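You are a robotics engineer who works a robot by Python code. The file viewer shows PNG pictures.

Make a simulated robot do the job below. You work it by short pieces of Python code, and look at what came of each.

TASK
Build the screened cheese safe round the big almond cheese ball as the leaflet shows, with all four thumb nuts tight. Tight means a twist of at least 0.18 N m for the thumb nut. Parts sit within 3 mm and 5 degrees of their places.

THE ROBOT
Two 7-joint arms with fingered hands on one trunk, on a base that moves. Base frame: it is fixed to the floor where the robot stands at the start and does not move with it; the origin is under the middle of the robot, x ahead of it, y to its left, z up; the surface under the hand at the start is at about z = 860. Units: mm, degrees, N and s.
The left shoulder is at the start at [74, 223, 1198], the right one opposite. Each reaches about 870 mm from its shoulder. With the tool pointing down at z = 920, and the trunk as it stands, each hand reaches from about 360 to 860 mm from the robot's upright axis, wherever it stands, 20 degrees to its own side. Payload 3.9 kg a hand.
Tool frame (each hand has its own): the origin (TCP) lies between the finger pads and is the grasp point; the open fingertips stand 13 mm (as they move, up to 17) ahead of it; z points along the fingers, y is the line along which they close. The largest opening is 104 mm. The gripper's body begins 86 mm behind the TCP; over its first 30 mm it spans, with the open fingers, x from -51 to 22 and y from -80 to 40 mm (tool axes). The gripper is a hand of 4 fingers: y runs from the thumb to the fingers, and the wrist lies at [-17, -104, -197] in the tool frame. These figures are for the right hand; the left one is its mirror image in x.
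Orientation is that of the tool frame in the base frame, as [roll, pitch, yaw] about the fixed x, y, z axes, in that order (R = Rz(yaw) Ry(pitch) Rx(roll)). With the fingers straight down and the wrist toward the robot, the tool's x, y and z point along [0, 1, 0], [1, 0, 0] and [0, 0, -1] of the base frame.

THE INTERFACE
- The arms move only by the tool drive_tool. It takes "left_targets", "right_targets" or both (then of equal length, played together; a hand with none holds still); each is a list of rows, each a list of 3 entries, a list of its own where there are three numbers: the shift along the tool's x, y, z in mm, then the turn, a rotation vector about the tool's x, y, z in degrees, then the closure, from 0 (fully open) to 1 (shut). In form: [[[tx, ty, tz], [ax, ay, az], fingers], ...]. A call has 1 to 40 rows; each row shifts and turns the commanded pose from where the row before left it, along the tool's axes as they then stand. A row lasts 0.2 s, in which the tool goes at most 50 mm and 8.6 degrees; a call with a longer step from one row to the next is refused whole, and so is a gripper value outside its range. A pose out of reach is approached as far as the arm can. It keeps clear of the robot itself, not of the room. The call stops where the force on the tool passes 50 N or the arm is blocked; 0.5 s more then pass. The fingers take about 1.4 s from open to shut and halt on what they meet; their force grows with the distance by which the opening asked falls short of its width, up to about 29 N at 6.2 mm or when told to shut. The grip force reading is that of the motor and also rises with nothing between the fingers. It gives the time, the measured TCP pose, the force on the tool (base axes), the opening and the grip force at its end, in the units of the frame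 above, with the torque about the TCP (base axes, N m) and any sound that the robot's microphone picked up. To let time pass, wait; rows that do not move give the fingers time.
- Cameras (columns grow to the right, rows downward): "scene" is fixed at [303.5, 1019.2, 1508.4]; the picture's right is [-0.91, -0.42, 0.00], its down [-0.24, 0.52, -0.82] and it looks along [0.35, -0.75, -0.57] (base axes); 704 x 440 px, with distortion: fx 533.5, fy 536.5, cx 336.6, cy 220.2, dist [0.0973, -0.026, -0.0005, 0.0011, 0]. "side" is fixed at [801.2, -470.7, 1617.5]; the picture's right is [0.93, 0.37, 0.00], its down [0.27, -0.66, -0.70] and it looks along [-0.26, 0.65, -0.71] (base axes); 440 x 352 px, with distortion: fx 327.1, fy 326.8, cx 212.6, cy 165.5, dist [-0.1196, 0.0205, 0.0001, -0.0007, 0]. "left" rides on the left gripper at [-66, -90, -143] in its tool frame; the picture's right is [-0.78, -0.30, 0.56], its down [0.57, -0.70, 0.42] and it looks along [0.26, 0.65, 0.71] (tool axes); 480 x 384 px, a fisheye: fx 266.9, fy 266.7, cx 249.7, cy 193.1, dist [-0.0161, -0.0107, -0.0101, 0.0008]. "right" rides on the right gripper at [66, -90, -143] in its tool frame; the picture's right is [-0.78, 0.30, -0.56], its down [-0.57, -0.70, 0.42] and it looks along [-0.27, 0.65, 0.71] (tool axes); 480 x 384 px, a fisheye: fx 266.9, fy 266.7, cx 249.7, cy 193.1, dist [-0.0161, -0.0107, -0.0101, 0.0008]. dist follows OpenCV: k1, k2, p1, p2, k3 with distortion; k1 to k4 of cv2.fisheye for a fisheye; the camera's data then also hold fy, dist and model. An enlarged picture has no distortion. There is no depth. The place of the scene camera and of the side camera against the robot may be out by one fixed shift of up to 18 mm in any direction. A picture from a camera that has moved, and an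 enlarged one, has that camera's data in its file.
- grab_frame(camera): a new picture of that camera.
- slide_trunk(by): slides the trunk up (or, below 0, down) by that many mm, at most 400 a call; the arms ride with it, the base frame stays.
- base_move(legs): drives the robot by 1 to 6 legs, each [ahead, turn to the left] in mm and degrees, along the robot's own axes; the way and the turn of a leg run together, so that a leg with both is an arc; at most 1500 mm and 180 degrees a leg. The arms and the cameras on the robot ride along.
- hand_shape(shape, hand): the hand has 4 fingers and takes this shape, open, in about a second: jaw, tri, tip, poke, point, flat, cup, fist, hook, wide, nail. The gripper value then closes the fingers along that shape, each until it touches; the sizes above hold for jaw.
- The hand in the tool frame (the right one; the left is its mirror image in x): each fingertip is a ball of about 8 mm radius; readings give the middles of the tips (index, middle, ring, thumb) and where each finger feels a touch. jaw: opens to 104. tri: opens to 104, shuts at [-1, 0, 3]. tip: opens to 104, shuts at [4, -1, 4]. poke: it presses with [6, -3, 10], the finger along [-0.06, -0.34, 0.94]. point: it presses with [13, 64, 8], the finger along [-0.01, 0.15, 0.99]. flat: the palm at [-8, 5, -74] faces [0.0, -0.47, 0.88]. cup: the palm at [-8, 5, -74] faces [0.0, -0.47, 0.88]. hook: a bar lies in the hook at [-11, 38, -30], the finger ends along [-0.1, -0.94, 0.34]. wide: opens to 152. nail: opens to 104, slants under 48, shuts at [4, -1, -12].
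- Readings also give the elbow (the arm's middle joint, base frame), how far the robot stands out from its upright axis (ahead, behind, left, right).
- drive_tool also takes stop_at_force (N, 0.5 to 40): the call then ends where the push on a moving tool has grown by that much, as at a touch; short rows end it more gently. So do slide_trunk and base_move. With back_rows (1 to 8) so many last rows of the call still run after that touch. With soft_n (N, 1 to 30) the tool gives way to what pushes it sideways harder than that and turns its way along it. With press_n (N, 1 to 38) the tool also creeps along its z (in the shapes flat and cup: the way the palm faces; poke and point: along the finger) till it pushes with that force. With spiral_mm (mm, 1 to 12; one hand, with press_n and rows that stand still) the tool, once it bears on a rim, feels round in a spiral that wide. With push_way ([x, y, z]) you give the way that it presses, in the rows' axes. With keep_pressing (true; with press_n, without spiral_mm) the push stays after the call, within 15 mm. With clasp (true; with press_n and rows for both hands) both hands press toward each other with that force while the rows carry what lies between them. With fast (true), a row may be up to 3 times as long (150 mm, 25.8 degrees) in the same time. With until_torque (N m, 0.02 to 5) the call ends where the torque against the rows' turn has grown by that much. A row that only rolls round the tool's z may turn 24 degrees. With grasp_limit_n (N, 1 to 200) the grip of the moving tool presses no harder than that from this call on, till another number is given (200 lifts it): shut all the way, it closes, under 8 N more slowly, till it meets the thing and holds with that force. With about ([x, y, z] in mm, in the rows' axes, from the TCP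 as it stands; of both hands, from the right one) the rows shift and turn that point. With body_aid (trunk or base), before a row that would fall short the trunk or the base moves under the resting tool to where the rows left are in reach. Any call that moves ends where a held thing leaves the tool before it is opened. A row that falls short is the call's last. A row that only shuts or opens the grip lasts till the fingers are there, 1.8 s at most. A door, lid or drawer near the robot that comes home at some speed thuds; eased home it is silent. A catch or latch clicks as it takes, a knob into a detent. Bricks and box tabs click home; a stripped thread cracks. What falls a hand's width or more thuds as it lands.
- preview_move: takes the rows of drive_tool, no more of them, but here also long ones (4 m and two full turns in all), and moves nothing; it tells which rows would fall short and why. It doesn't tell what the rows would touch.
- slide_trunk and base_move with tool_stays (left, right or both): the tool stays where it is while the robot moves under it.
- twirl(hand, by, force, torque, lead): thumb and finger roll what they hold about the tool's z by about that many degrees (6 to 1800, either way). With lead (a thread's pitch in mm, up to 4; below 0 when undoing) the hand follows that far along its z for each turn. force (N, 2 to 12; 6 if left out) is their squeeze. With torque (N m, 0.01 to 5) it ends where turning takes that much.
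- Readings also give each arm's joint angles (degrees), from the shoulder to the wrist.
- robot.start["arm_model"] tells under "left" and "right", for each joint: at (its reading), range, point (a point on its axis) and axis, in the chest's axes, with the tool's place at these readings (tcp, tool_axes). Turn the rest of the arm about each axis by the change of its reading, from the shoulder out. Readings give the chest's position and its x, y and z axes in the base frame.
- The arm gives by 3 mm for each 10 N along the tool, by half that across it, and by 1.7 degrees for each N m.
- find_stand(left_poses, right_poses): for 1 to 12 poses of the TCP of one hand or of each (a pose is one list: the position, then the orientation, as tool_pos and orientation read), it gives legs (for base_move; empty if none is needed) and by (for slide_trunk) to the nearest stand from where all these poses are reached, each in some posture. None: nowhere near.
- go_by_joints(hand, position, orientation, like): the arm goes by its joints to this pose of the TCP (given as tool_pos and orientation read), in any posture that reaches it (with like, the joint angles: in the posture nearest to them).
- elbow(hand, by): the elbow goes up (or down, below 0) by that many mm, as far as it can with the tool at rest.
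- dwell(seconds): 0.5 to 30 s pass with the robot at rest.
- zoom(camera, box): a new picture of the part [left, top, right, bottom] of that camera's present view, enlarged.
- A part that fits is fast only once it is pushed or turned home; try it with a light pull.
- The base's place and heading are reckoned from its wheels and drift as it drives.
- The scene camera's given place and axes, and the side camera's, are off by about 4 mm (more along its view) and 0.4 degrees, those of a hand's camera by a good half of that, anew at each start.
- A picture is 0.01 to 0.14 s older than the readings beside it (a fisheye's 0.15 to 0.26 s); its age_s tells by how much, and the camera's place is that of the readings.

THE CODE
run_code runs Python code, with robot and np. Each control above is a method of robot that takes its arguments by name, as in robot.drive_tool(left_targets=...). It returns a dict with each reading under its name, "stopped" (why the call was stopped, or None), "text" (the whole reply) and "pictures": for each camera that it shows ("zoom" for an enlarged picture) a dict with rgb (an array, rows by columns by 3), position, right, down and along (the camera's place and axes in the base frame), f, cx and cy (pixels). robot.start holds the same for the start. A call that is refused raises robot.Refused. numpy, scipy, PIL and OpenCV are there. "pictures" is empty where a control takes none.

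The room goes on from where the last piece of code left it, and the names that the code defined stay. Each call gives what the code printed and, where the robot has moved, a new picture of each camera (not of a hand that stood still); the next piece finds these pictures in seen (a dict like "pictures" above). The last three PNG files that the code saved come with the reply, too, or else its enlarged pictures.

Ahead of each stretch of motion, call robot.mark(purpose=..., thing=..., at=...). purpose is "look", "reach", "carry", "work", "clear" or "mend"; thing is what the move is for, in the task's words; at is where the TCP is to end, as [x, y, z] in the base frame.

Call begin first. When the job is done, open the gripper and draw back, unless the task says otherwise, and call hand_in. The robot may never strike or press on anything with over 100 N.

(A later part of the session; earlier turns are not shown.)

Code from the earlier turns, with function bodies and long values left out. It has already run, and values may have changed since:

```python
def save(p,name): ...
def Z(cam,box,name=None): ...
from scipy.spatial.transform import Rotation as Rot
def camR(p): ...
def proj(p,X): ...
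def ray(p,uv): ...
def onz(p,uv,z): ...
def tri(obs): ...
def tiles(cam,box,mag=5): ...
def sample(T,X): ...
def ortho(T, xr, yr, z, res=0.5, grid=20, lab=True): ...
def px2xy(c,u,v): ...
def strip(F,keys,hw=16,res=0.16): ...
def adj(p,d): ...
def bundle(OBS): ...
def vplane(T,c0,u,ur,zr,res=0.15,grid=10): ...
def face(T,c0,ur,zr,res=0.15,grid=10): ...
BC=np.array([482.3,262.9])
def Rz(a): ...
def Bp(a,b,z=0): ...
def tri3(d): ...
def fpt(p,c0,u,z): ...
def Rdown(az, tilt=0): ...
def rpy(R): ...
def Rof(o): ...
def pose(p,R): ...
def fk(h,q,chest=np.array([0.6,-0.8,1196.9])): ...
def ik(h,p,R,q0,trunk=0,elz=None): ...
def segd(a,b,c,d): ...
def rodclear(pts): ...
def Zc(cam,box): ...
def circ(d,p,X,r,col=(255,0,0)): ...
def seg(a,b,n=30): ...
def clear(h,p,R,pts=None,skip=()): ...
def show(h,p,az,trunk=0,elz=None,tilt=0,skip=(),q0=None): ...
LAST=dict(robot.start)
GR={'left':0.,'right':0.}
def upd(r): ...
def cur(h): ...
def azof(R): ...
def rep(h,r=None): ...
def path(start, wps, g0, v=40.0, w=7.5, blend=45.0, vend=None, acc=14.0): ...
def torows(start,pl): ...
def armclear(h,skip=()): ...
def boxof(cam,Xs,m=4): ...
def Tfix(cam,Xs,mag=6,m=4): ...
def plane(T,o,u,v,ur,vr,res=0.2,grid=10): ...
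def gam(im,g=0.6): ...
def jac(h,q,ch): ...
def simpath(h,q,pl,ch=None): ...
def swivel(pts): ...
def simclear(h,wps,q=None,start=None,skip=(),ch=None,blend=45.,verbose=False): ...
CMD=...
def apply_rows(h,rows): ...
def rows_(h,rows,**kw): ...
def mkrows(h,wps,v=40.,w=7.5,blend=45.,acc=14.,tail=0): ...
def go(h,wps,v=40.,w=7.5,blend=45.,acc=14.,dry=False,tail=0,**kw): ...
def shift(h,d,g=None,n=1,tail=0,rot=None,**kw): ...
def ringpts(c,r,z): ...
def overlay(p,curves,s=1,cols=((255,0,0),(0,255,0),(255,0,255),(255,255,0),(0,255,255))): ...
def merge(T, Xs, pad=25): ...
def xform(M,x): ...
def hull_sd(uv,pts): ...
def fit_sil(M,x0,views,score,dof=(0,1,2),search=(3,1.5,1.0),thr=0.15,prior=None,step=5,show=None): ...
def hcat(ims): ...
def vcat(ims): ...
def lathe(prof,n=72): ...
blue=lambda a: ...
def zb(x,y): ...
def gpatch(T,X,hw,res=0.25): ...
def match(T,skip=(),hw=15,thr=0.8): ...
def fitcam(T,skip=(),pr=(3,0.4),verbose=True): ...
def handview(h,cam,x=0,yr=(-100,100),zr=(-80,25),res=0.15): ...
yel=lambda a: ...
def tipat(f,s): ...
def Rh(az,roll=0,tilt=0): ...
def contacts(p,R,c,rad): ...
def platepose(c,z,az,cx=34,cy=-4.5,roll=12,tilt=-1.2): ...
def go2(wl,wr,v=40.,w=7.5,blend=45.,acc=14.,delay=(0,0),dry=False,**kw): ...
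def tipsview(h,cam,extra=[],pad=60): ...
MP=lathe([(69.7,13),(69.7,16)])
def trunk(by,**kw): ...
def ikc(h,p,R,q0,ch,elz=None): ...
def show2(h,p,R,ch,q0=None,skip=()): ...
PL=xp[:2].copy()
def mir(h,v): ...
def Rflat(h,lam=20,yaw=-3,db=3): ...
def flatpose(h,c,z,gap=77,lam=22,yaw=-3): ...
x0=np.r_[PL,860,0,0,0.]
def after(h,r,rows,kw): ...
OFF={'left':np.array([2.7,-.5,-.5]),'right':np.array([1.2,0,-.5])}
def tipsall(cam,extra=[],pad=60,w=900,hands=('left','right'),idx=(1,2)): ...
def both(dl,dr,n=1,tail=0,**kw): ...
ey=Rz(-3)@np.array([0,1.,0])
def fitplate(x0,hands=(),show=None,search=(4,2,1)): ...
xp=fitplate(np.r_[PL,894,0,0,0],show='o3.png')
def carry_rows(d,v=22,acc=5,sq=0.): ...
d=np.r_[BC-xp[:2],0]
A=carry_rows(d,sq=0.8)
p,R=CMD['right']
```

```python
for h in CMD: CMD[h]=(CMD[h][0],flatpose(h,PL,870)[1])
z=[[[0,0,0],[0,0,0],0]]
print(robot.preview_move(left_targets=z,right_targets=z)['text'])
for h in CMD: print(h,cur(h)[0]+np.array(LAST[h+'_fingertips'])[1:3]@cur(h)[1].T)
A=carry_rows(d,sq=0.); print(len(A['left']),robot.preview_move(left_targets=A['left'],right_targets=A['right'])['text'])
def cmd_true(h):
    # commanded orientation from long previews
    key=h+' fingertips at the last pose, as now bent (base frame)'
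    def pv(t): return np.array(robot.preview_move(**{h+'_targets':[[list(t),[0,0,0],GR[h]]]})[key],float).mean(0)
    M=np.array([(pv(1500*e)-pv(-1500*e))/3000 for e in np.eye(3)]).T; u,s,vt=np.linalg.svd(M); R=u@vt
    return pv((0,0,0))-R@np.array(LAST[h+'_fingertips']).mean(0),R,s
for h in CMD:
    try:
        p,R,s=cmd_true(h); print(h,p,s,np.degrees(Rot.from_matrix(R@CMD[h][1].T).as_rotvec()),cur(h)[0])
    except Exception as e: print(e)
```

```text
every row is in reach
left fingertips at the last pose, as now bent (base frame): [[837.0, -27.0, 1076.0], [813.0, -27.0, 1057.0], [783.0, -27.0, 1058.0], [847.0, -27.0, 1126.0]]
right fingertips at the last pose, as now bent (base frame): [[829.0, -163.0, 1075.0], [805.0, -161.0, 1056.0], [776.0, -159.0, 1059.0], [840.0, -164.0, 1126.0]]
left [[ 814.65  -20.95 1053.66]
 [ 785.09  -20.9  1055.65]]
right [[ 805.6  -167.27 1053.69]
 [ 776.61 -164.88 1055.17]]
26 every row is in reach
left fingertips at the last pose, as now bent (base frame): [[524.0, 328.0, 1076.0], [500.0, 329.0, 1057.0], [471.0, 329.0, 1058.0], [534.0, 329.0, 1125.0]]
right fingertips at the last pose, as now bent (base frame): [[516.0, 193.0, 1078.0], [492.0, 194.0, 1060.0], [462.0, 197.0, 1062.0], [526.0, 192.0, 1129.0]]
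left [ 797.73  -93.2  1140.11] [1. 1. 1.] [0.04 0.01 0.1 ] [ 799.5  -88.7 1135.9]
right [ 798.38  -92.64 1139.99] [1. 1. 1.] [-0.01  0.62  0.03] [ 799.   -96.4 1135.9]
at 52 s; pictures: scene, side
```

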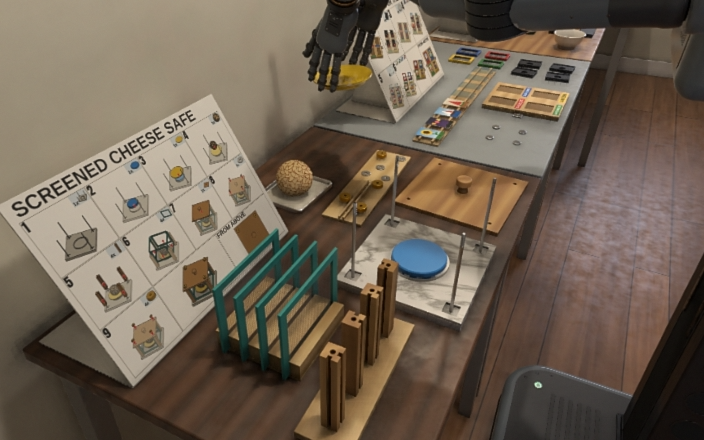

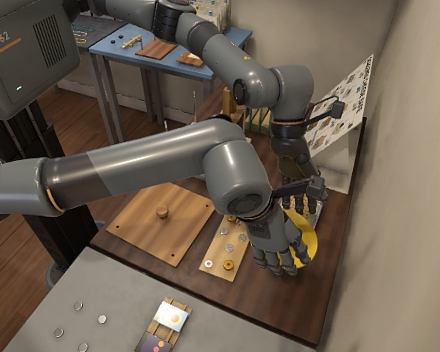

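```python
def sync(h):
    p,R,s=cmd_true(h); CMD[h]=(p,R); return p
def after(h,r,rows,kw):
    apply_rows(h,rows)
    if r['stopped'] or any(k in kw for k in('press_n','soft_n','until_torque','about')):
        old=CMD[h][0]; sync(h); print('  resync; cmd was',old)
    rep(h); print('   cmd',CMD[h][0],'meas-cmd',cur(h)[0]-CMD[h][0])
for h in CMD: sync(h)
d=np.r_[BC-xp[:2],0]
A=carry_rows(d,v=22,acc=5); print(robot.preview_move(left_targets=A['left'],right_targets=A['right'])['text'])
r=upd(robot.drive_tool(left_targets=A['left'],right_targets=A['right']))
for h in A: after(h,r,A[h],{})
xp=fitplate(np.r_[BC,1044,0,2,0],show='o3.png',search=(6,3,1))
```

```text
every row is in reach
left fingertips at the last pose, as now bent (base frame): [[524.0, 330.0, 1076.0], [500.0, 330.0, 1057.0], [471.0, 330.0, 1059.0], [534.0, 330.0, 1126.0]]
right fingertips at the last pose, as now bent (base frame): [[516.0, 194.0, 1075.0], [492.0, 195.0, 1057.0], [463.0, 197.0, 1059.0], [527.0, 192.0, 1126.0]]
left t 57.7 pos [ 484.9  267.7 1140.2] az 61.54 zax [  6.38 -50.06] F [-0.7, 5.1, -0.3] T [0.3, 0.0, -0.06] w 96.1 gf 0.1 stop None
   q [27.0, 119.9, -41.8, 137.1, 121.3, -37.0, 106.2] el [131.3, 479.6, 1491.7] chest [49.7, 0.7, 1354.8] tips [[-17.0, 95.4, -24.4], [10.5, 100.9, -12.3], [39.1, 97.9, -25.4], [-41.2, 56.4, -45.8]]
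   > left_touch: [-, [15.7, 107.2, -12.5], [36.1, 92.4, -22.1], -]
   > right_touch: [-, [-11.0, 99.2, -19.1], -, -]
   > left joints allow a turn about the tool's z of: [40.0, -90.0]
   > right joints allow a turn about the tool's z of: [0.0, -140.0]
   cmd [ 484.92  263.21 1140.11] meas-cmd [-0.02  4.49  0.09]
right t 57.7 pos [ 485.5  262.1 1139.9] az -68.14 zax [10.99 49.12] F [0.1, -4.9, -1.2] T [-0.3, -0.05, 0.0] w 0.0 gf 0.2 stop None
   q [41.8, -6.0, -57.1, 102.5, 23.1, -96.6, 172.5] el [315.9, -146.5, 1148.1] chest [49.7, 0.7, 1354.8] tips [[17.2, 94.8, -23.7], [-11.5, 106.3, -19.8], [-38.6, 95.8, -24.4], [40.4, 55.9, -46.7]]
   > left_touch: [-, [15.7, 107.2, -12.5], [36.1, 92.4, -22.1], -]
   > right_touch: [-, [-11.0, 99.2, -19.1], -, -]
   > left joints allow a turn about the tool's z of: [40.0, -90.0]
   > right joints allow a turn about the tool's z of: [0.0, -140.0]
   cmd [ 485.57  263.76 1139.99] meas-cmd [-0.07 -1.66 -0.09]
fit [ 482.9   261.18 1043.9    -0.14    4.74    0.  ] inliers [(13, 20), (7, 13)]
at 58 s; pictures: scene, right, left, side, o3.png
```

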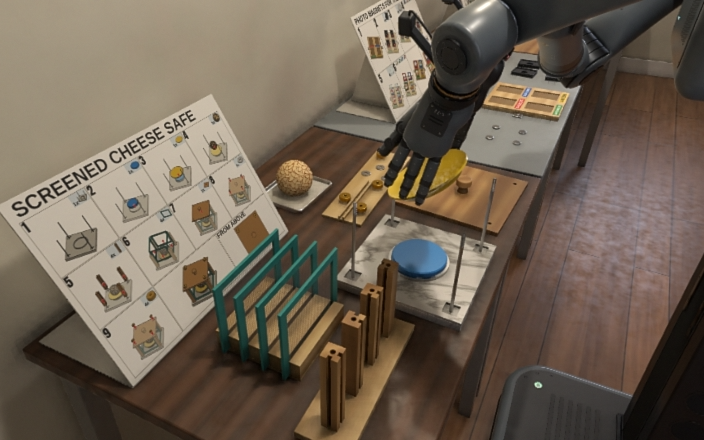

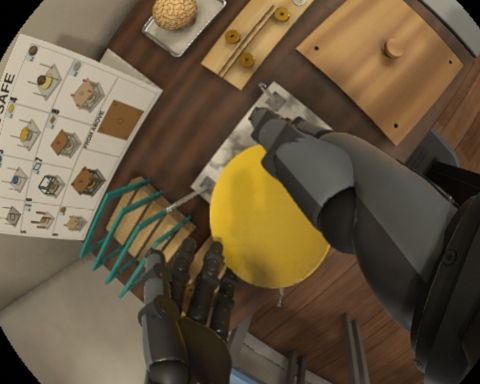

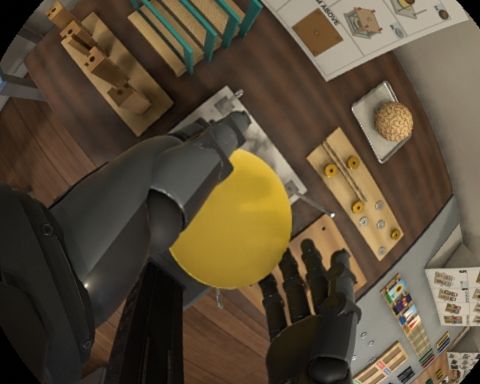

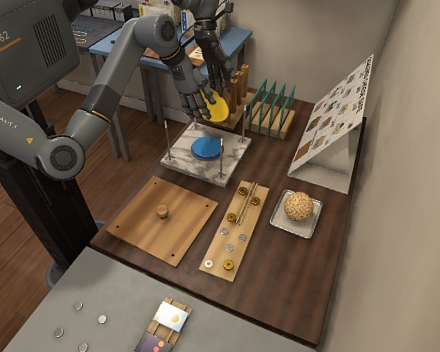

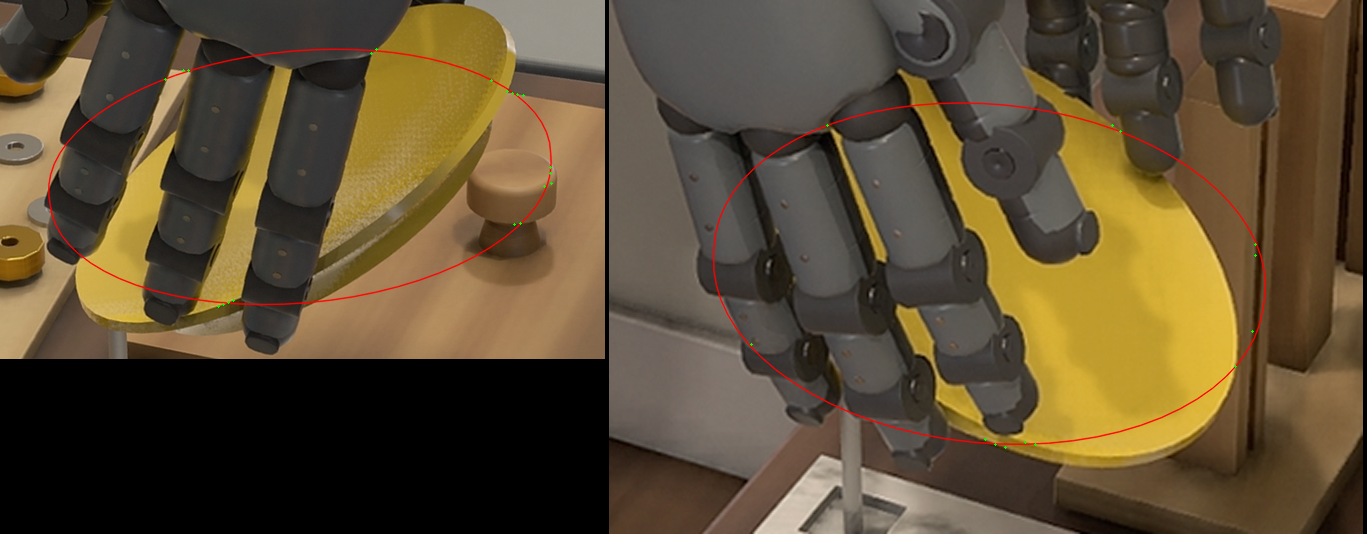

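```python
MP2=np.vstack([lathe([(69.7,13),(69.7,16),(54,0)])])
x0=np.array([476,263,1044,0,30,0.])
TT={c:Tfix(c,np.vstack([xform(MP2,x0),xform(MP2,x0)+[0,0,30]]),m=10) for c in('scene','side')}
TT['left']=tiles('left',[150,110,380,360],3); TT['right']=tiles('right',[120,110,350,360],3)
V=[merge(TT[c],xform(MP2,x0),60) for c in TT]
xp=fit_sil(MP2,x0,V,yel,dof=(0,1,2,3,4),thr=.1,search=(12,6,3,1.5),prior=[20,20,20,10,10,1],show='o3.png')
Z('right',[170,215,260,305],'z1.png'); Z('left',[235,225,325,315],'z2.png')
```

```text
fit [ 476.    264.62 1050.37   -3.24   28.81    0.  ] inliers [(19, 75), (35, 65), (113, 169), (132, 162)]
at 58 s; pictures: z1.png, z2.png
```

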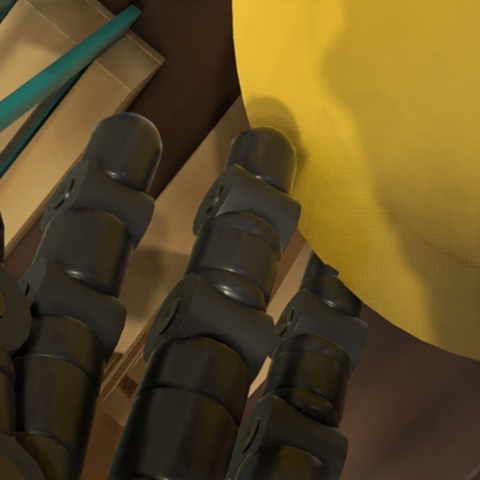

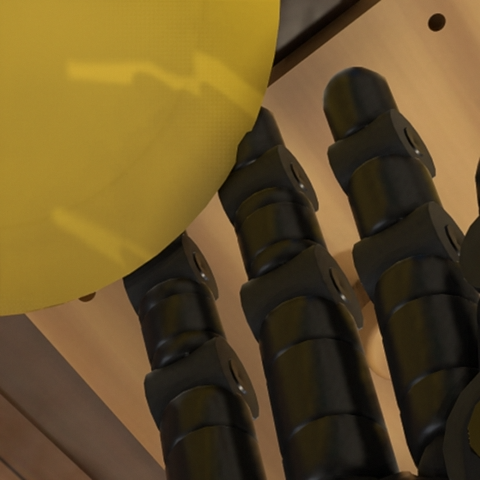

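View /workdir/runs/start0/o3.png

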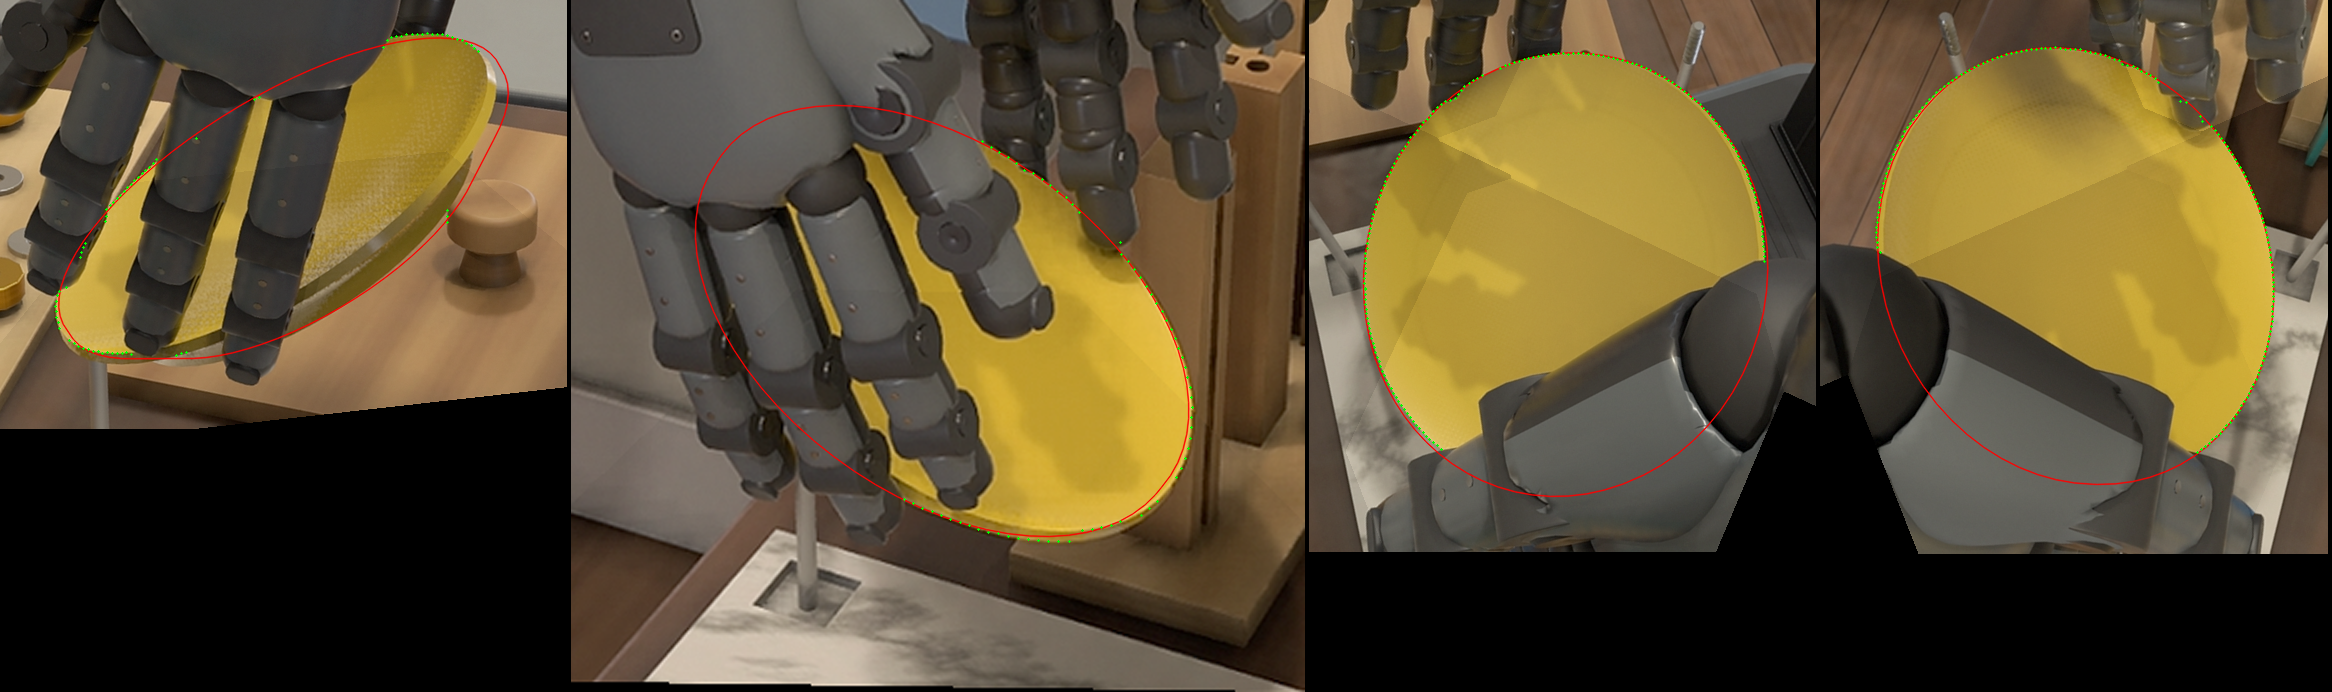

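```python
MPr=lathe([(69.7,13),(69.7,16)])
x0=np.array([479,264,1049,-3,29,0.]); V=[merge(TT[c],xform(MP2,x0),40) for c in('scene','side')]
xp=fit_sil(MPr,x0,V,yel,dof=(0,1,2,3,4),thr=.1,search=(3,2,1),prior=[20,20,20,10,10,1])
print('rim centre',xform(np.array([[0,0,14.5]]),xp))
v=dict(V[0]); v['rgb']=gam(v['rgb'],.7)
save(overlay(v,[xform(lathe([(69.7,13),(69.7,16)],400),xp),xform(lathe([(55,0)],400),xp),xform(lathe([(50,0)],400),xp),xform(lathe([(55,7)],400),xp)],3),'o.png')
Z('scene',[165,150,200,195],'z1.png')
for h in CMD:
    for dz in(-100,-130,-157):
        ch=np.array(LAST['chest position'])+[0,0,dz]; p,R=cur(h); print(h,dz,clear(h,p+OFF[h]+[0,0,dz],R,fk(h,LAST[h+'_joint angles'],ch)[2]))
```

```text
fit [ 477.87  264.72 1050.18   -3.96   30.46    0.  ] inliers [(97, 109), (57, 64)]
rim centre [[ 485.22  265.68 1062.64]]
left -100 [(25, 'rodFL', 'thumb'), (37, 'rodNL', 'palm'), (73, 'post1', 'fing')]
left -130 [(25, 'rodFL', 'thumb'), (29, 'rodNL', 'palm'), (63, 'post1', 'palm')]
left -157 [(23, 'rodNL', 'palm'), (25, 'rodFL', 'thumb'), (58, 'post1', 'palm')]
right -100 [(27, 'rodFR', 'thumb'), (38, 'rodNR', 'palm'), (146, 'rodFL', 'thumb')]
right -130 [(28, 'rodFR', 'thumb'), (30, 'rodNR', 'palm'), (145, 'rodFL', 'thumb')]
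right -157 [(24, 'rodNR', 'palm'), (28, 'rodFR', 'thumb'), (145, 'rodFL', 'thumb')]
at 58 s; pictures: o.png, z1.png
```

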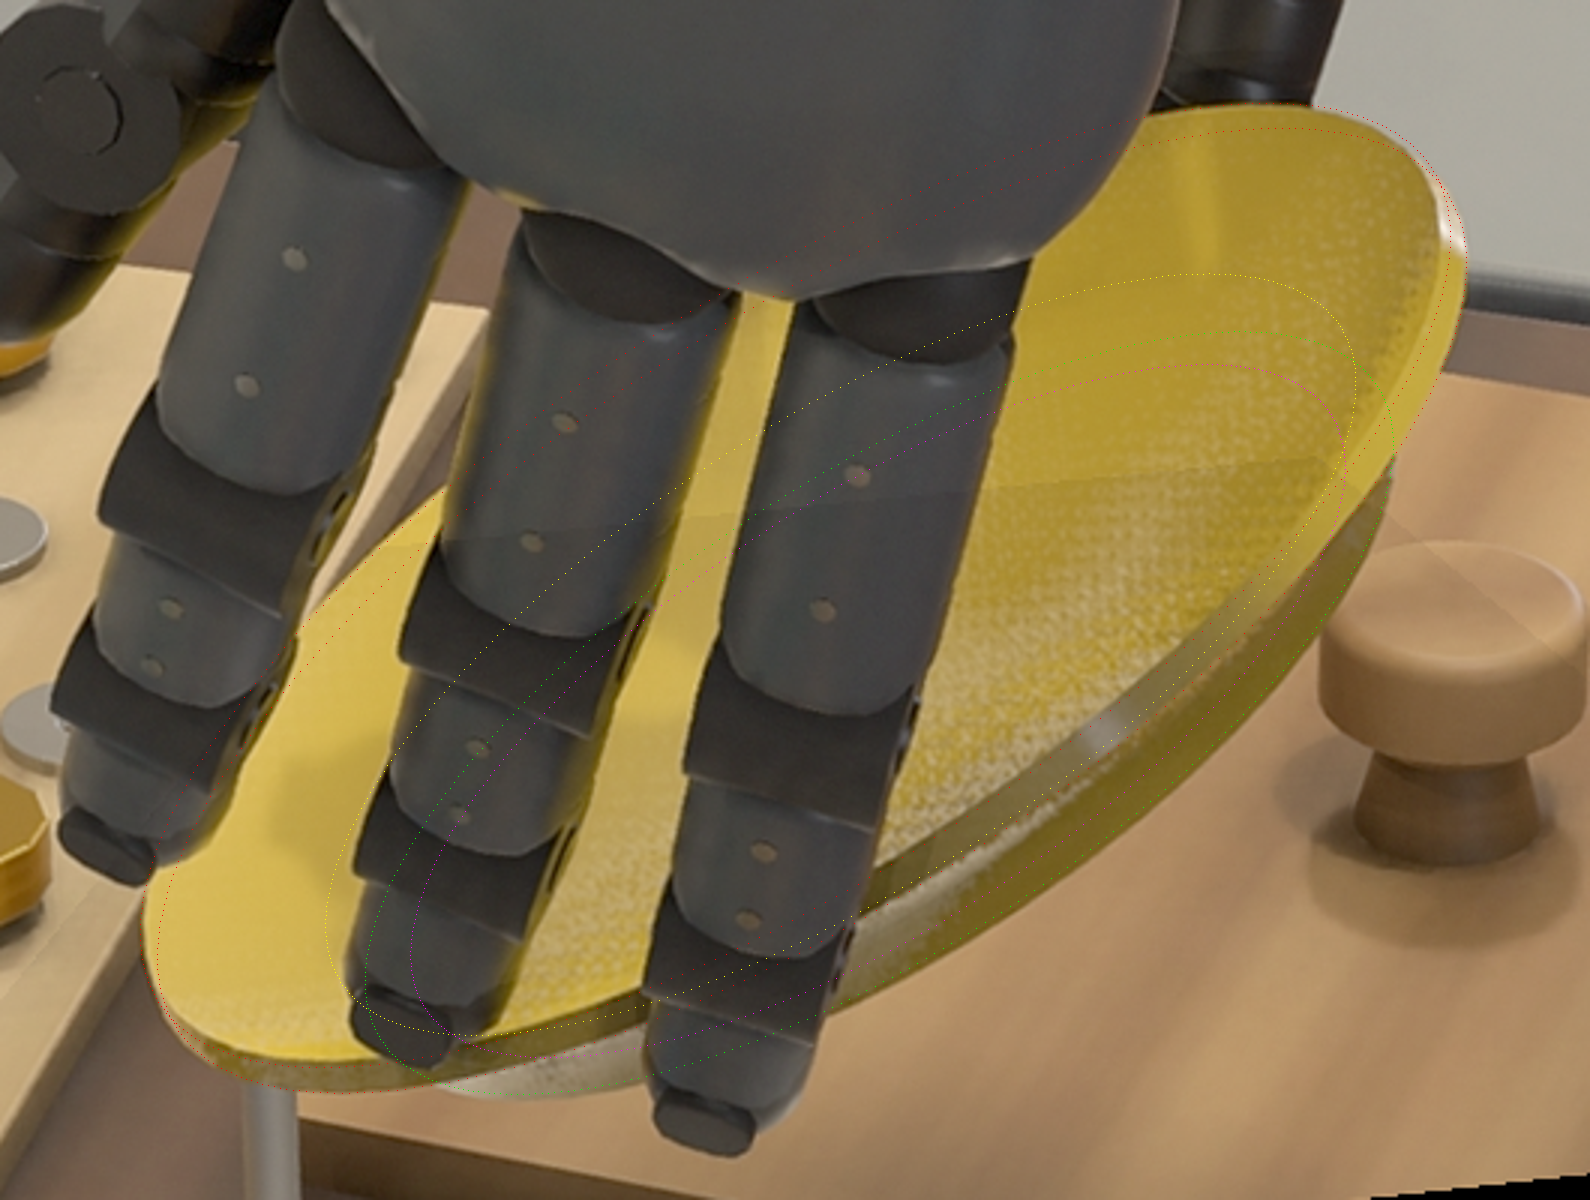

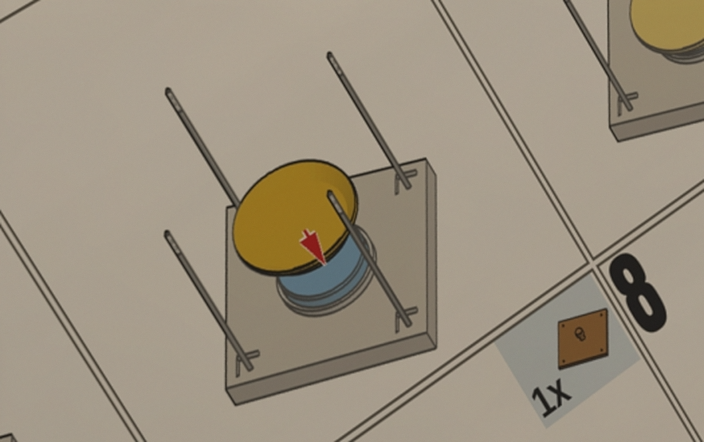

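```python
trunk(-122); rep('left'); rep('right')
def fitplate(x0,show=None,search=(4,2,1),pr=5):
    x0=np.array(x0,float); V=[merge(Tfix(c,xform(MP2,x0),m=10),xform(MP2,x0),60) for c in('scene','side')]
    x=fit_sil(MPr,x0,V,yel,dof=(0,1,2,3,4),thr=.1,search=search,prior=[9,9,9,pr,pr,1],show=show); print('rim centre',xform(np.array([[0,0,14.5]]),x)); return x
xp=fitplate(xp+[0,0,-122,0,0,0],show='o3.png')
```

```text
trunk -122.20000000000005 None
left t 59.8 pos [ 486.7  266.8 1019.2] az 61.76 zax [  6.36 -50.01] F [-0.2, 6.0, -1.7] T [0.39, 0.04, -0.05] w 96.1 gf 0.0 stop None
   q [28.0, 119.9, -42.5, 137.1, 121.0, -37.4, 106.6] el [125.4, 483.0, 1367.9] chest [48.2, 0.6, 1232.6] tips [[-17.0, 95.4, -24.4], [11.3, 105.9, -20.1], [38.5, 97.1, -24.1], [-41.2, 56.4, -45.8]]
   > left_touch: [-, -, [36.1, 91.5, -22.1], -]
   > right_touch: [-, [-10.7, 99.0, -19.2], -, -]
right t 59.8 pos [ 485.3  261.9 1018.3] az -68.33 zax [11.1  49.05] F [0.6, -5.8, -0.9] T [-0.38, -0.03, 0.01] w 0.0 gf 0.1 stop None
   q [41.7, -6.2, -57.0, 102.6, 22.9, -97.1, 172.3] el [314.9, -144.5, 1025.2] chest [48.2, 0.6, 1232.6] tips [[17.2, 94.8, -23.7], [-11.5, 106.3, -19.8], [-38.6, 95.8, -24.4], [40.4, 55.9, -46.7]]
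   > left_touch: [-, -, [36.1, 91.5, -22.1], -]
   > right_touch: [-, [-10.7, 99.0, -19.2], -, -]
fit [478.54 264.05 928.39  -3.11  26.53   0.  ] inliers [(66, 82), (67, 71)]
rim centre [[485.02 264.81 941.34]]
at 60 s; pictures: scene, right, left, side, o3.png
```

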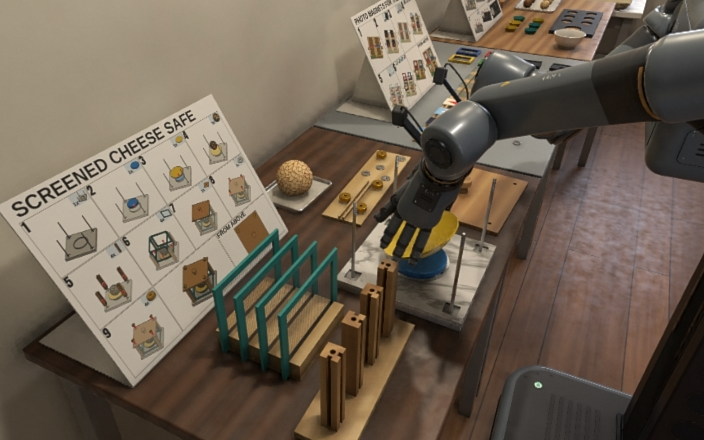

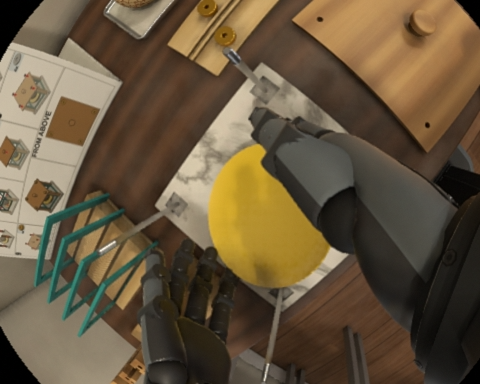

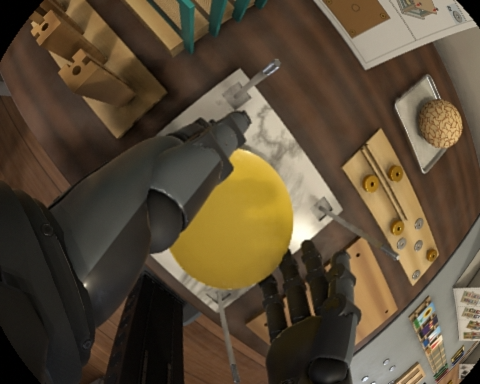

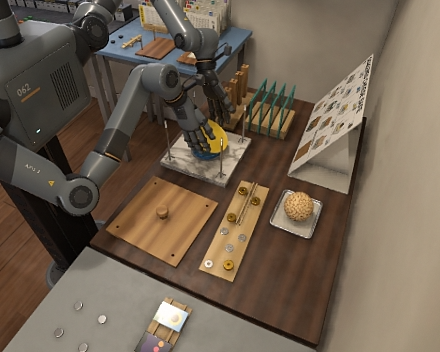

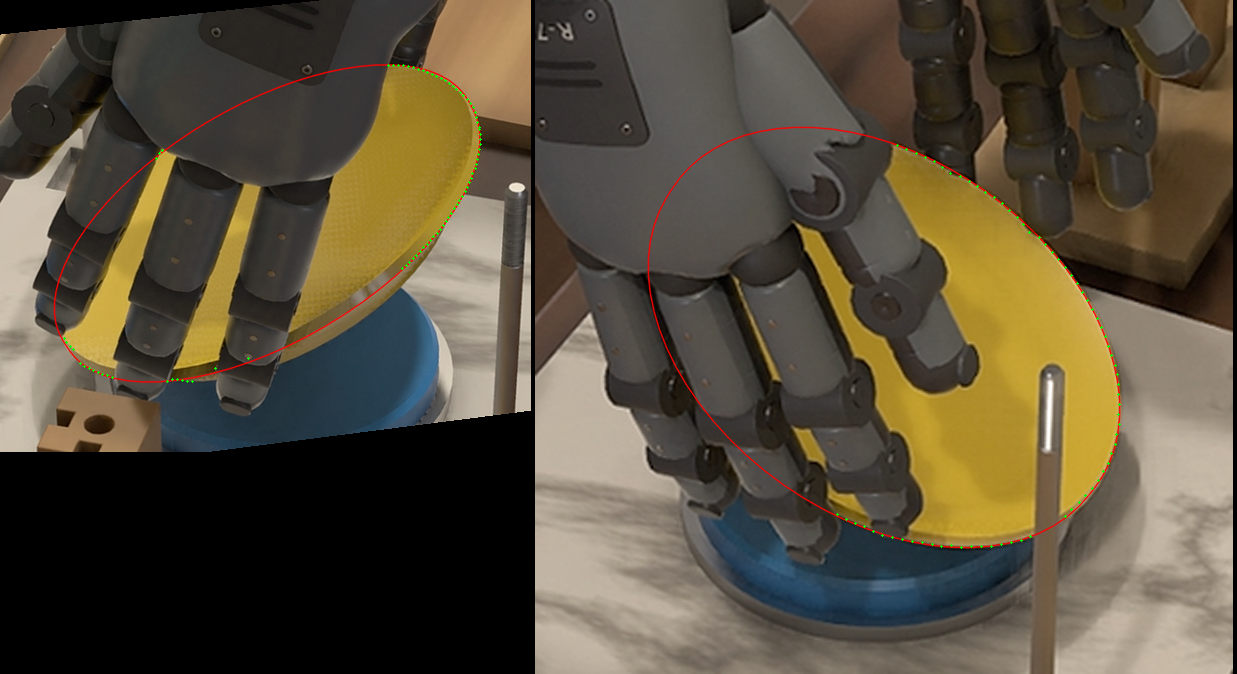

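```python
for h in CMD: sync(h)
both((-2.8,-1.5,-4),(-2.8,-1.5,-4),n=2)
trunk(-24,stop_at_force=5); rep('left'); rep('right')
xp=fitplate([480,263.5,899,-2,9,0],show='o3.png',search=(8,4,2,1),pr=10)
```

```text
left t 60.7 pos [ 484.   266.5 1014.6] az 61.76 zax [  6.36 -50.01] F [-0.9, 6.1, -1.3] T [0.38, 0.04, -0.03] w 96.1 gf 0.0 stop None
   q [27.6, 120.2, -42.8, 137.8, 120.6, -36.5, 106.6] el [127.2, 481.6, 1365.4] chest [48.5, 0.8, 1232.6] tips [[-17.0, 95.4, -24.4], [11.3, 105.9, -20.1], [38.5, 97.1, -24.1], [-41.2, 56.4, -45.8]]
   > left_touch: [-, [15.5, 104.8, -14.2], [35.3, 91.9, -21.3], -]
   > right_touch: [-, [-11.7, 97.8, -18.2], -, -]
   > left joints allow a turn about the tool's z of: [40.0, -90.0]
   > right joints allow a turn about the tool's z of: [0.0, -140.0]
   cmd [ 482.88  262.48 1014.89] meas-cmd [ 1.12  4.02 -0.29]
right t 60.7 pos [ 483.   260.6 1012.5] az -68.43 zax [11.19 49.03] F [-0.1, -5.2, -1.4] T [-0.35, -0.05, 0.01] w 0.0 gf 0.1 stop None
   q [41.0, -5.9, -57.6, 103.0, 22.5, -96.7, 172.5] el [312.3, -143.2, 1023.1] chest [48.5, 0.8, 1232.6] tips [[17.2, 94.8, -23.7], [-11.5, 106.3, -19.8], [-38.6, 95.8, -24.4], [40.4, 55.9, -46.7]]
   > left_touch: [-, [15.5, 104.8, -14.2], [35.3, 91.9, -21.3], -]
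   > right_touch: [-, [-11.7, 97.8, -18.2], -, -]
   > left joints allow a turn about the tool's z of: [40.0, -90.0]
   > right joints allow a turn about the tool's z of: [0.0, -140.0]
   cmd [ 482.59  262.43 1013.45] meas-cmd [ 0.41 -1.83 -0.95]
trunk -22.5 None
left t 63.0 pos [482.2 265.7 991.5] az 61.76 zax [  6.3  -49.97] F [-0.5, 6.5, -1.5] T [0.43, -0.03, -0.01] w 96.1 gf 0.1 stop None
   q [27.6, 119.9, -43.1, 137.9, 119.8, -36.4, 107.1] el [128.1, 481.7, 1345.3] chest [49.6, 1.8, 1210.1] tips [[-17.0, 95.4, -24.4], [11.3, 105.9, -20.1], [38.3, 96.0, -23.3], [-41.2, 56.4, -45.8]]
   > left_touch: [-, [12.6, 101.6, -16.3], [36.9, 90.7, -21.0], -]
   > right_touch: [-, [-12.0, 94.1, -23.8], -, -]
right t 63.0 pos [482.8 261.3 989.1] az -68.43 zax [11.19 49.03] F [0.0, -6.2, 0.1] T [-0.35, -0.03, 0.02] w 0.0 gf 0.1 stop None
   q [40.8, -5.9, -57.6, 102.9, 22.4, -96.6, 172.3] el [310.5, -145.1, 995.5] chest [49.6, 1.8, 1210.1] tips [[17.2, 94.8, -23.7], [-11.5, 106.3, -19.8], [-38.6, 95.8, -24.4], [40.4, 55.9, -46.7]]
   > left_touch: [-, [12.6, 101.6, -16.3], [36.9, 90.7, -21.0], -]
   > right_touch: [-, [-12.0, 94.1, -23.8], -, -]
fit [480.85 261.36 901.84  -2.72   8.46   0.  ] inliers [(102, 135), (50, 57)]
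rim centre [[482.98 262.04 916.17]]
at 63 s; pictures: scene, right, left, side, o3.png
```

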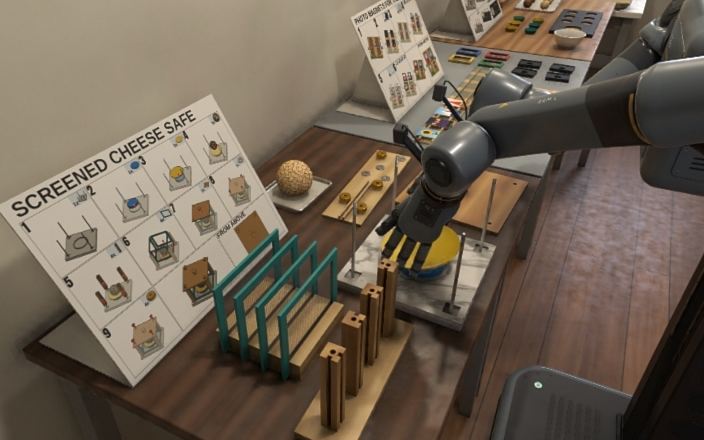

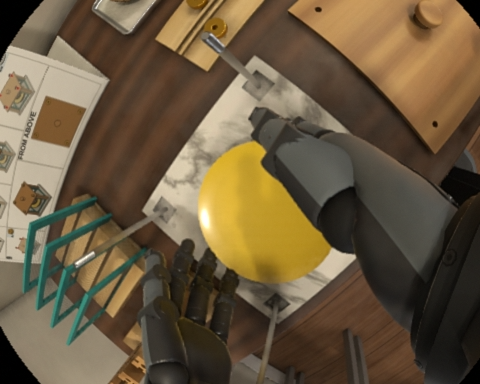

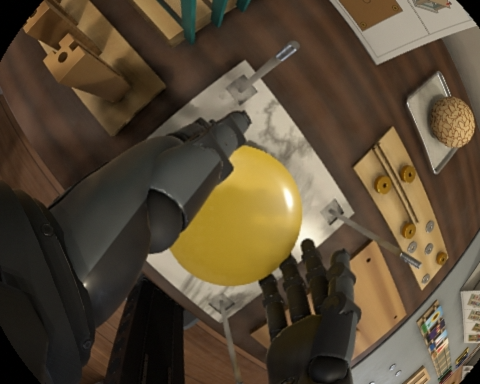

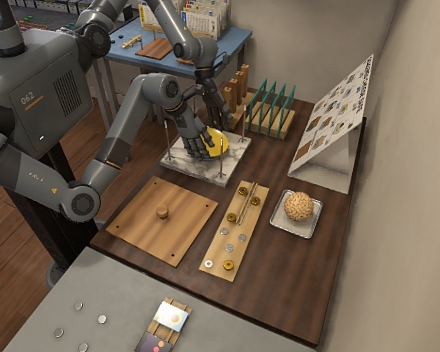

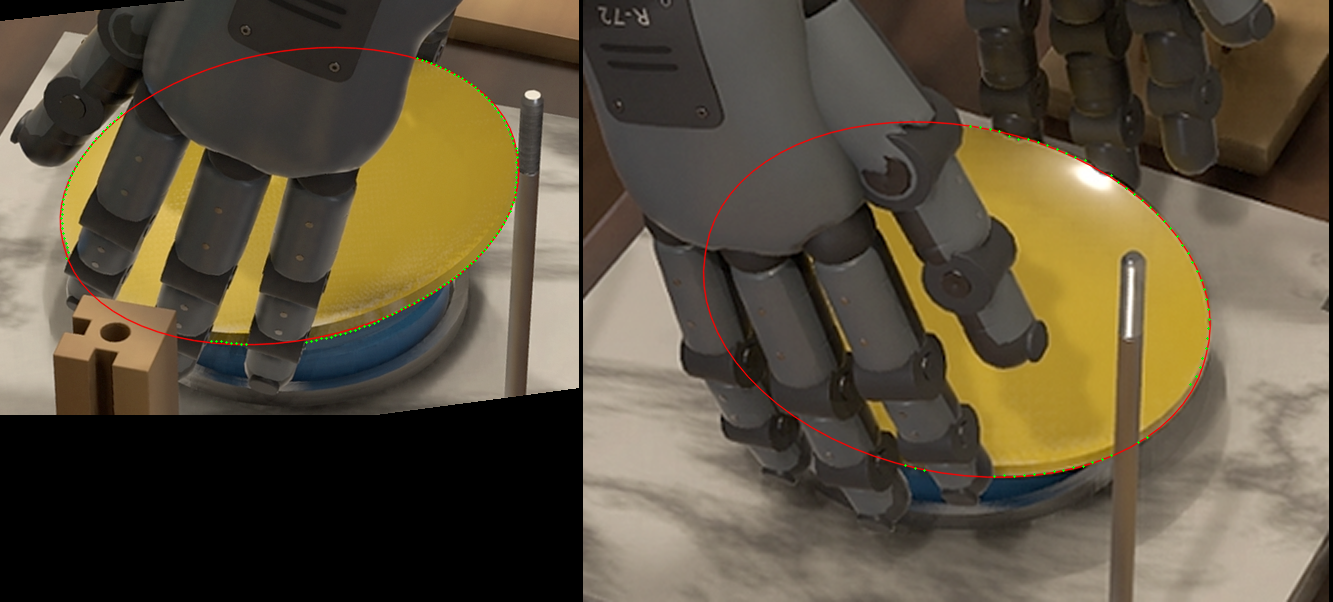

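```python
for h in CMD: sync(h)
both((-0.8,1.0,-14),(-0.8,1.0,-14),n=6,stop_at_force=4,tail=2)
xp=fitplate([482,263.3,890,0,1,0],show='o3.png',search=(6,3,1),pr=10)
```

```text
left t 65.2 pos [481.3 267.  976.9] az 61.44 zax [  6.29 -50.07] F [-0.2, 3.9, 0.5] T [0.41, 0.03, -0.01] w 96.1 gf 0.0 stop None
   q [25.8, 118.2, -44.0, 137.5, 116.8, -34.8, 107.8] el [132.4, 483.3, 1334.2] chest [49.4, 1.5, 1210.1] tips [[-17.0, 95.4, -24.4], [11.2, 105.2, -18.7], [38.3, 96.0, -23.3], [-41.2, 56.4, -45.8]]
   > left_mean force: [-0.08, 4.56, 0.59]
   > left_touch: [-, [12.2, 93.2, -21.9], [37.1, 86.3, -24.7], -]
   > right_mean force: [0.25, -5.04, -0.77]
   > right_touch: [-, [-11.7, 93.0, -24.1], -, -]
   > left joints allow a turn about the tool's z of: [30.0, -100.0]
   > right joints allow a turn about the tool's z of: [0.0, -140.0]
   cmd [481.88 263.29 976.49] meas-cmd [-0.58  3.71  0.41]
right t 65.2 pos [480.  260.7 974.7] az -68.27 zax [10.95 49.12] F [0.6, -4.5, 0.0] T [-0.3, 0.01, -0.01] w 0.0 gf 0.1 stop None
   q [39.4, -5.4, -59.0, 102.2, 21.4, -94.5, 172.2] el [311.0, -150.7, 992.5] chest [49.4, 1.5, 1210.1] tips [[17.2, 94.8, -23.7], [-10.4, 104.7, -18.4], [-38.6, 97.9, -25.0], [40.4, 55.9, -46.7]]
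   > left_mean force: [-0.08, 4.56, 0.59]
   > left_touch: [-, [12.2, 93.2, -21.9], [37.1, 86.3, -24.7], -]
   > right_mean force: [0.25, -5.04, -0.77]
   > right_touch: [-, [-11.7, 93.0, -24.1], -, -]
   > left joints allow a turn about the tool's z of: [30.0, -100.0]
   > right joints allow a turn about the tool's z of: [0.0, -140.0]
   cmd [481.58 263.18 975.69] meas-cmd [-1.58 -2.48 -0.99]
fit [481.72 263.76 890.1   -0.03  -0.17   0.  ] inliers [(93, 102), (44, 60)]
rim centre [[481.67 263.77 904.6 ]]
at 65 s; pictures: scene, right, left, side, o3.png
```

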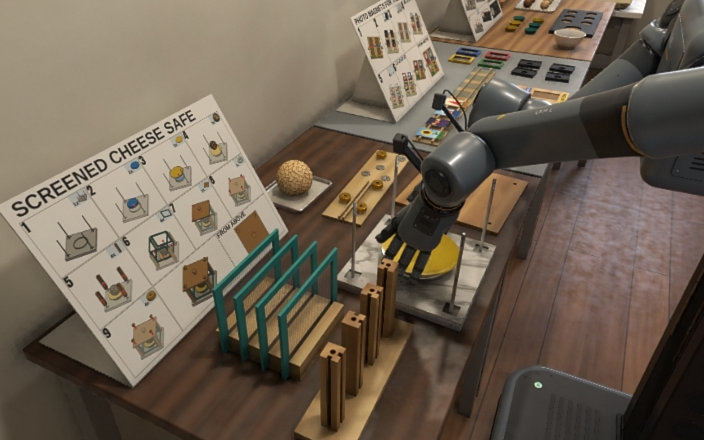

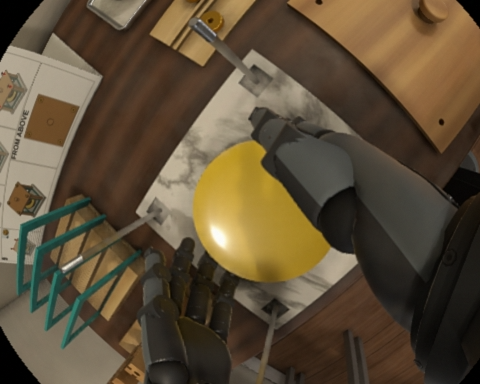

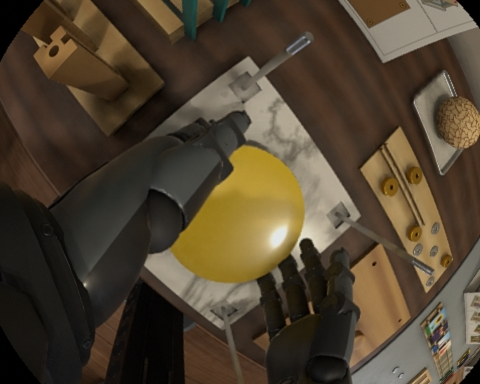

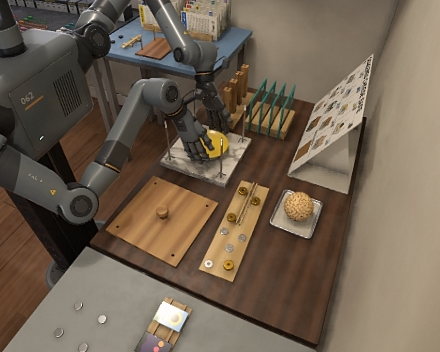

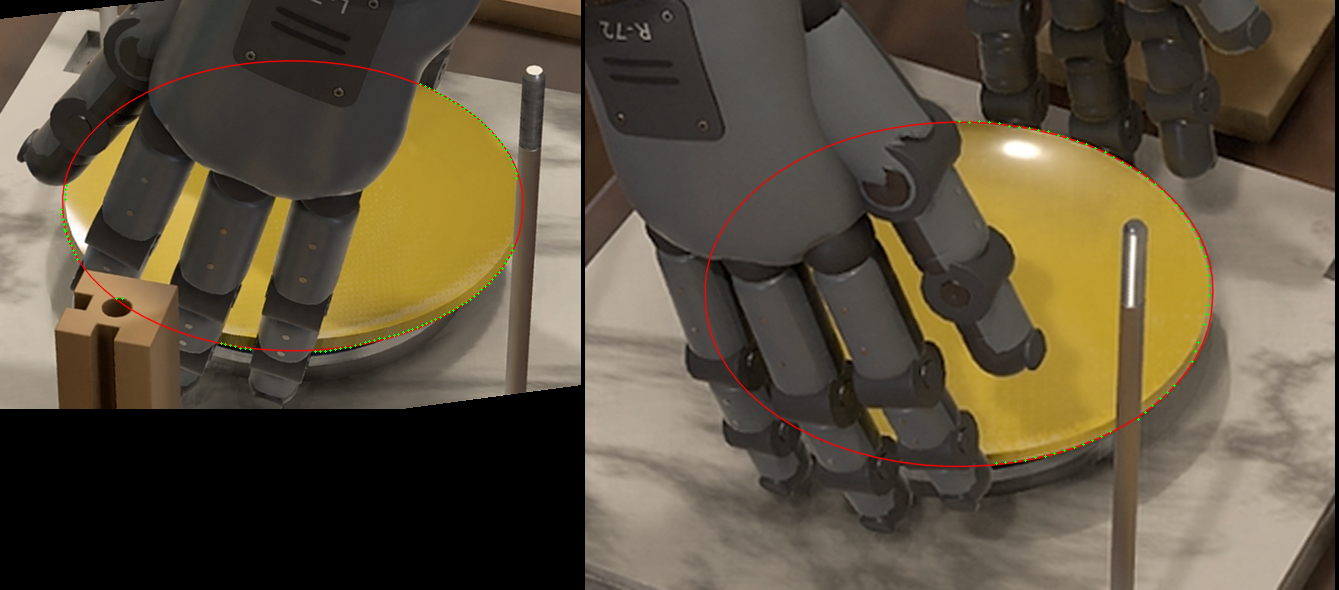

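```python
robot.mark(purpose='clear',thing='yellow plate',at=[482,263,1150])
for h in CMD: sync(h)
W={}
for h,s in(('left',1),('right',-1)):
    p,R=CMD[h]; W[h]=[(p+s*21*ey,R,0),(p+s*23*ey+[0,0,30],R,0),(p+s*28*ey+[0,0,180],R,0)]
    simclear(h,W[h],blend=6)
A={h:torows(CMD[h],path(CMD[h],W[h][:1],0,v=8,acc=6)) for h in W}
for h in W: A[h]+=torows(W[h][0][:2],path(W[h][0][:2],W[h][1:],0,v=35,acc=12))
n=max(map(len,A.values()))
for h in W: A[h]+=[[[0,0,0],[0,0,0],0]]*(n-len(A[h]))
print(robot.preview_move(left_targets=A['left'],right_targets=A['right'])['text'].split('\n')[0])
r=upd(robot.drive_tool(left_targets=A['left'],right_targets=A['right']))
for h in A: after(h,r,A[h],{})
xp=fitplate([482,263.3,890,0,0,0],show='o3.png',search=(3,1))
```

```text
clear [(14, 'rodNL', 'palm', [482.0, 276.0, 977.0]), (25, 'rodFL', 'thumb', [483.0, 286.0, 991.0]), (41, 'post1', 'palm', [483.0, 286.0, 991.0])] 
  end q [ 45. 133. -37. 129. 148. -60.  97.] el [  73.  451. 1385.] margins [ 92.  14. 102.   8.  16.  55.  68.]
 clear [(14, 'rodNR', 'palm', [480.0, 252.0, 975.0]), (25, 'rodFR', 'thumb', [480.0, 241.0, 988.0]), (157, 'rodFL', 'thumb', [480.0, 252.0, 975.0])] 
  end q [  56.  -14.  -39.  109.   30. -118.  173.] el [ 346.  -96. 1060.] margins [104.   9.  88.  34. 134.  -3.  -1.]
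right hand would fall short: row 11 (row 11: joint 6, 7 at its end (1 is at the shoulder); short by 18.0 mm and 0.0 degrees; another posture of the arm reaches the last pose; with body_aid the robot looks for a place from which the rows are in reach)
left t 67.9 pos [ 483.7  291.3 1150.9] az 61.13 zax [  6.47 -50.28] F [0.2, 0.7, 0.9] T [0.0, -0.03, -0.02] w 96.1 gf 0.0 stop None
   q [46.9, 132.3, -38.7, 129.1, 146.6, -60.0, 97.7] el [74.3, 453.2, 1381.1] chest [49.3, 0.2, 1208.5] tips [[-17.0, 95.4, -24.4], [11.2, 105.2, -18.7], [39.3, 97.2, -23.0], [-41.2, 56.4, -45.8]]
   > right hand out of reach, approached as far as the arm can: row 11 (row 11: joint 6, 7 at its end (1 is at the shoulder); short by 17.0 mm and 0.0 degrees)
   > left joints allow a turn about the tool's z of: [120.0, -80.0]
   > right joints allow a turn about the tool's z of: [0.0, -150.0]
   cmd [ 483.13  291.63 1156.99] meas-cmd [ 0.57 -0.33 -6.09]
right t 67.9 pos [ 480.8  236.7 1131.5] az -67.43 zax [11.25 49.49] F [-0.1, 0.5, 0.0] T [0.01, 0.03, 0.01] w 0.0 gf 0.0 stop None
   q [52.5, -12.9, -42.1, 108.7, 28.4, -115.6, 172.0] el [340.4, -105.9, 1047.3] chest [49.3, 0.2, 1208.5] tips [[17.2, 94.8, -23.7], [-10.4, 104.7, -18.4], [-38.6, 97.2, -24.1], [40.4, 55.9, -46.7]]
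   > right hand out of reach, approached as far as the arm can: row 11 (row 11: joint 6, 7 at its end (1 is at the shoulder); short by 17.0 mm and 0.0 degrees)
   > left joints allow a turn about the tool's z of: [120.0, -80.0]
   > right joints allow a turn about the tool's z of: [0.0, -150.0]
   cmd [ 480.09  235.12 1155.32] meas-cmd [  0.71   1.58 -23.82]
fit [481.6  264.67 890.23   0.04  -0.1    0.  ] inliers [(185, 200), (126, 134)]
rim centre [[481.57 264.66 904.73]]
at 68 s; pictures: scene, right, left, side, o3.png
```

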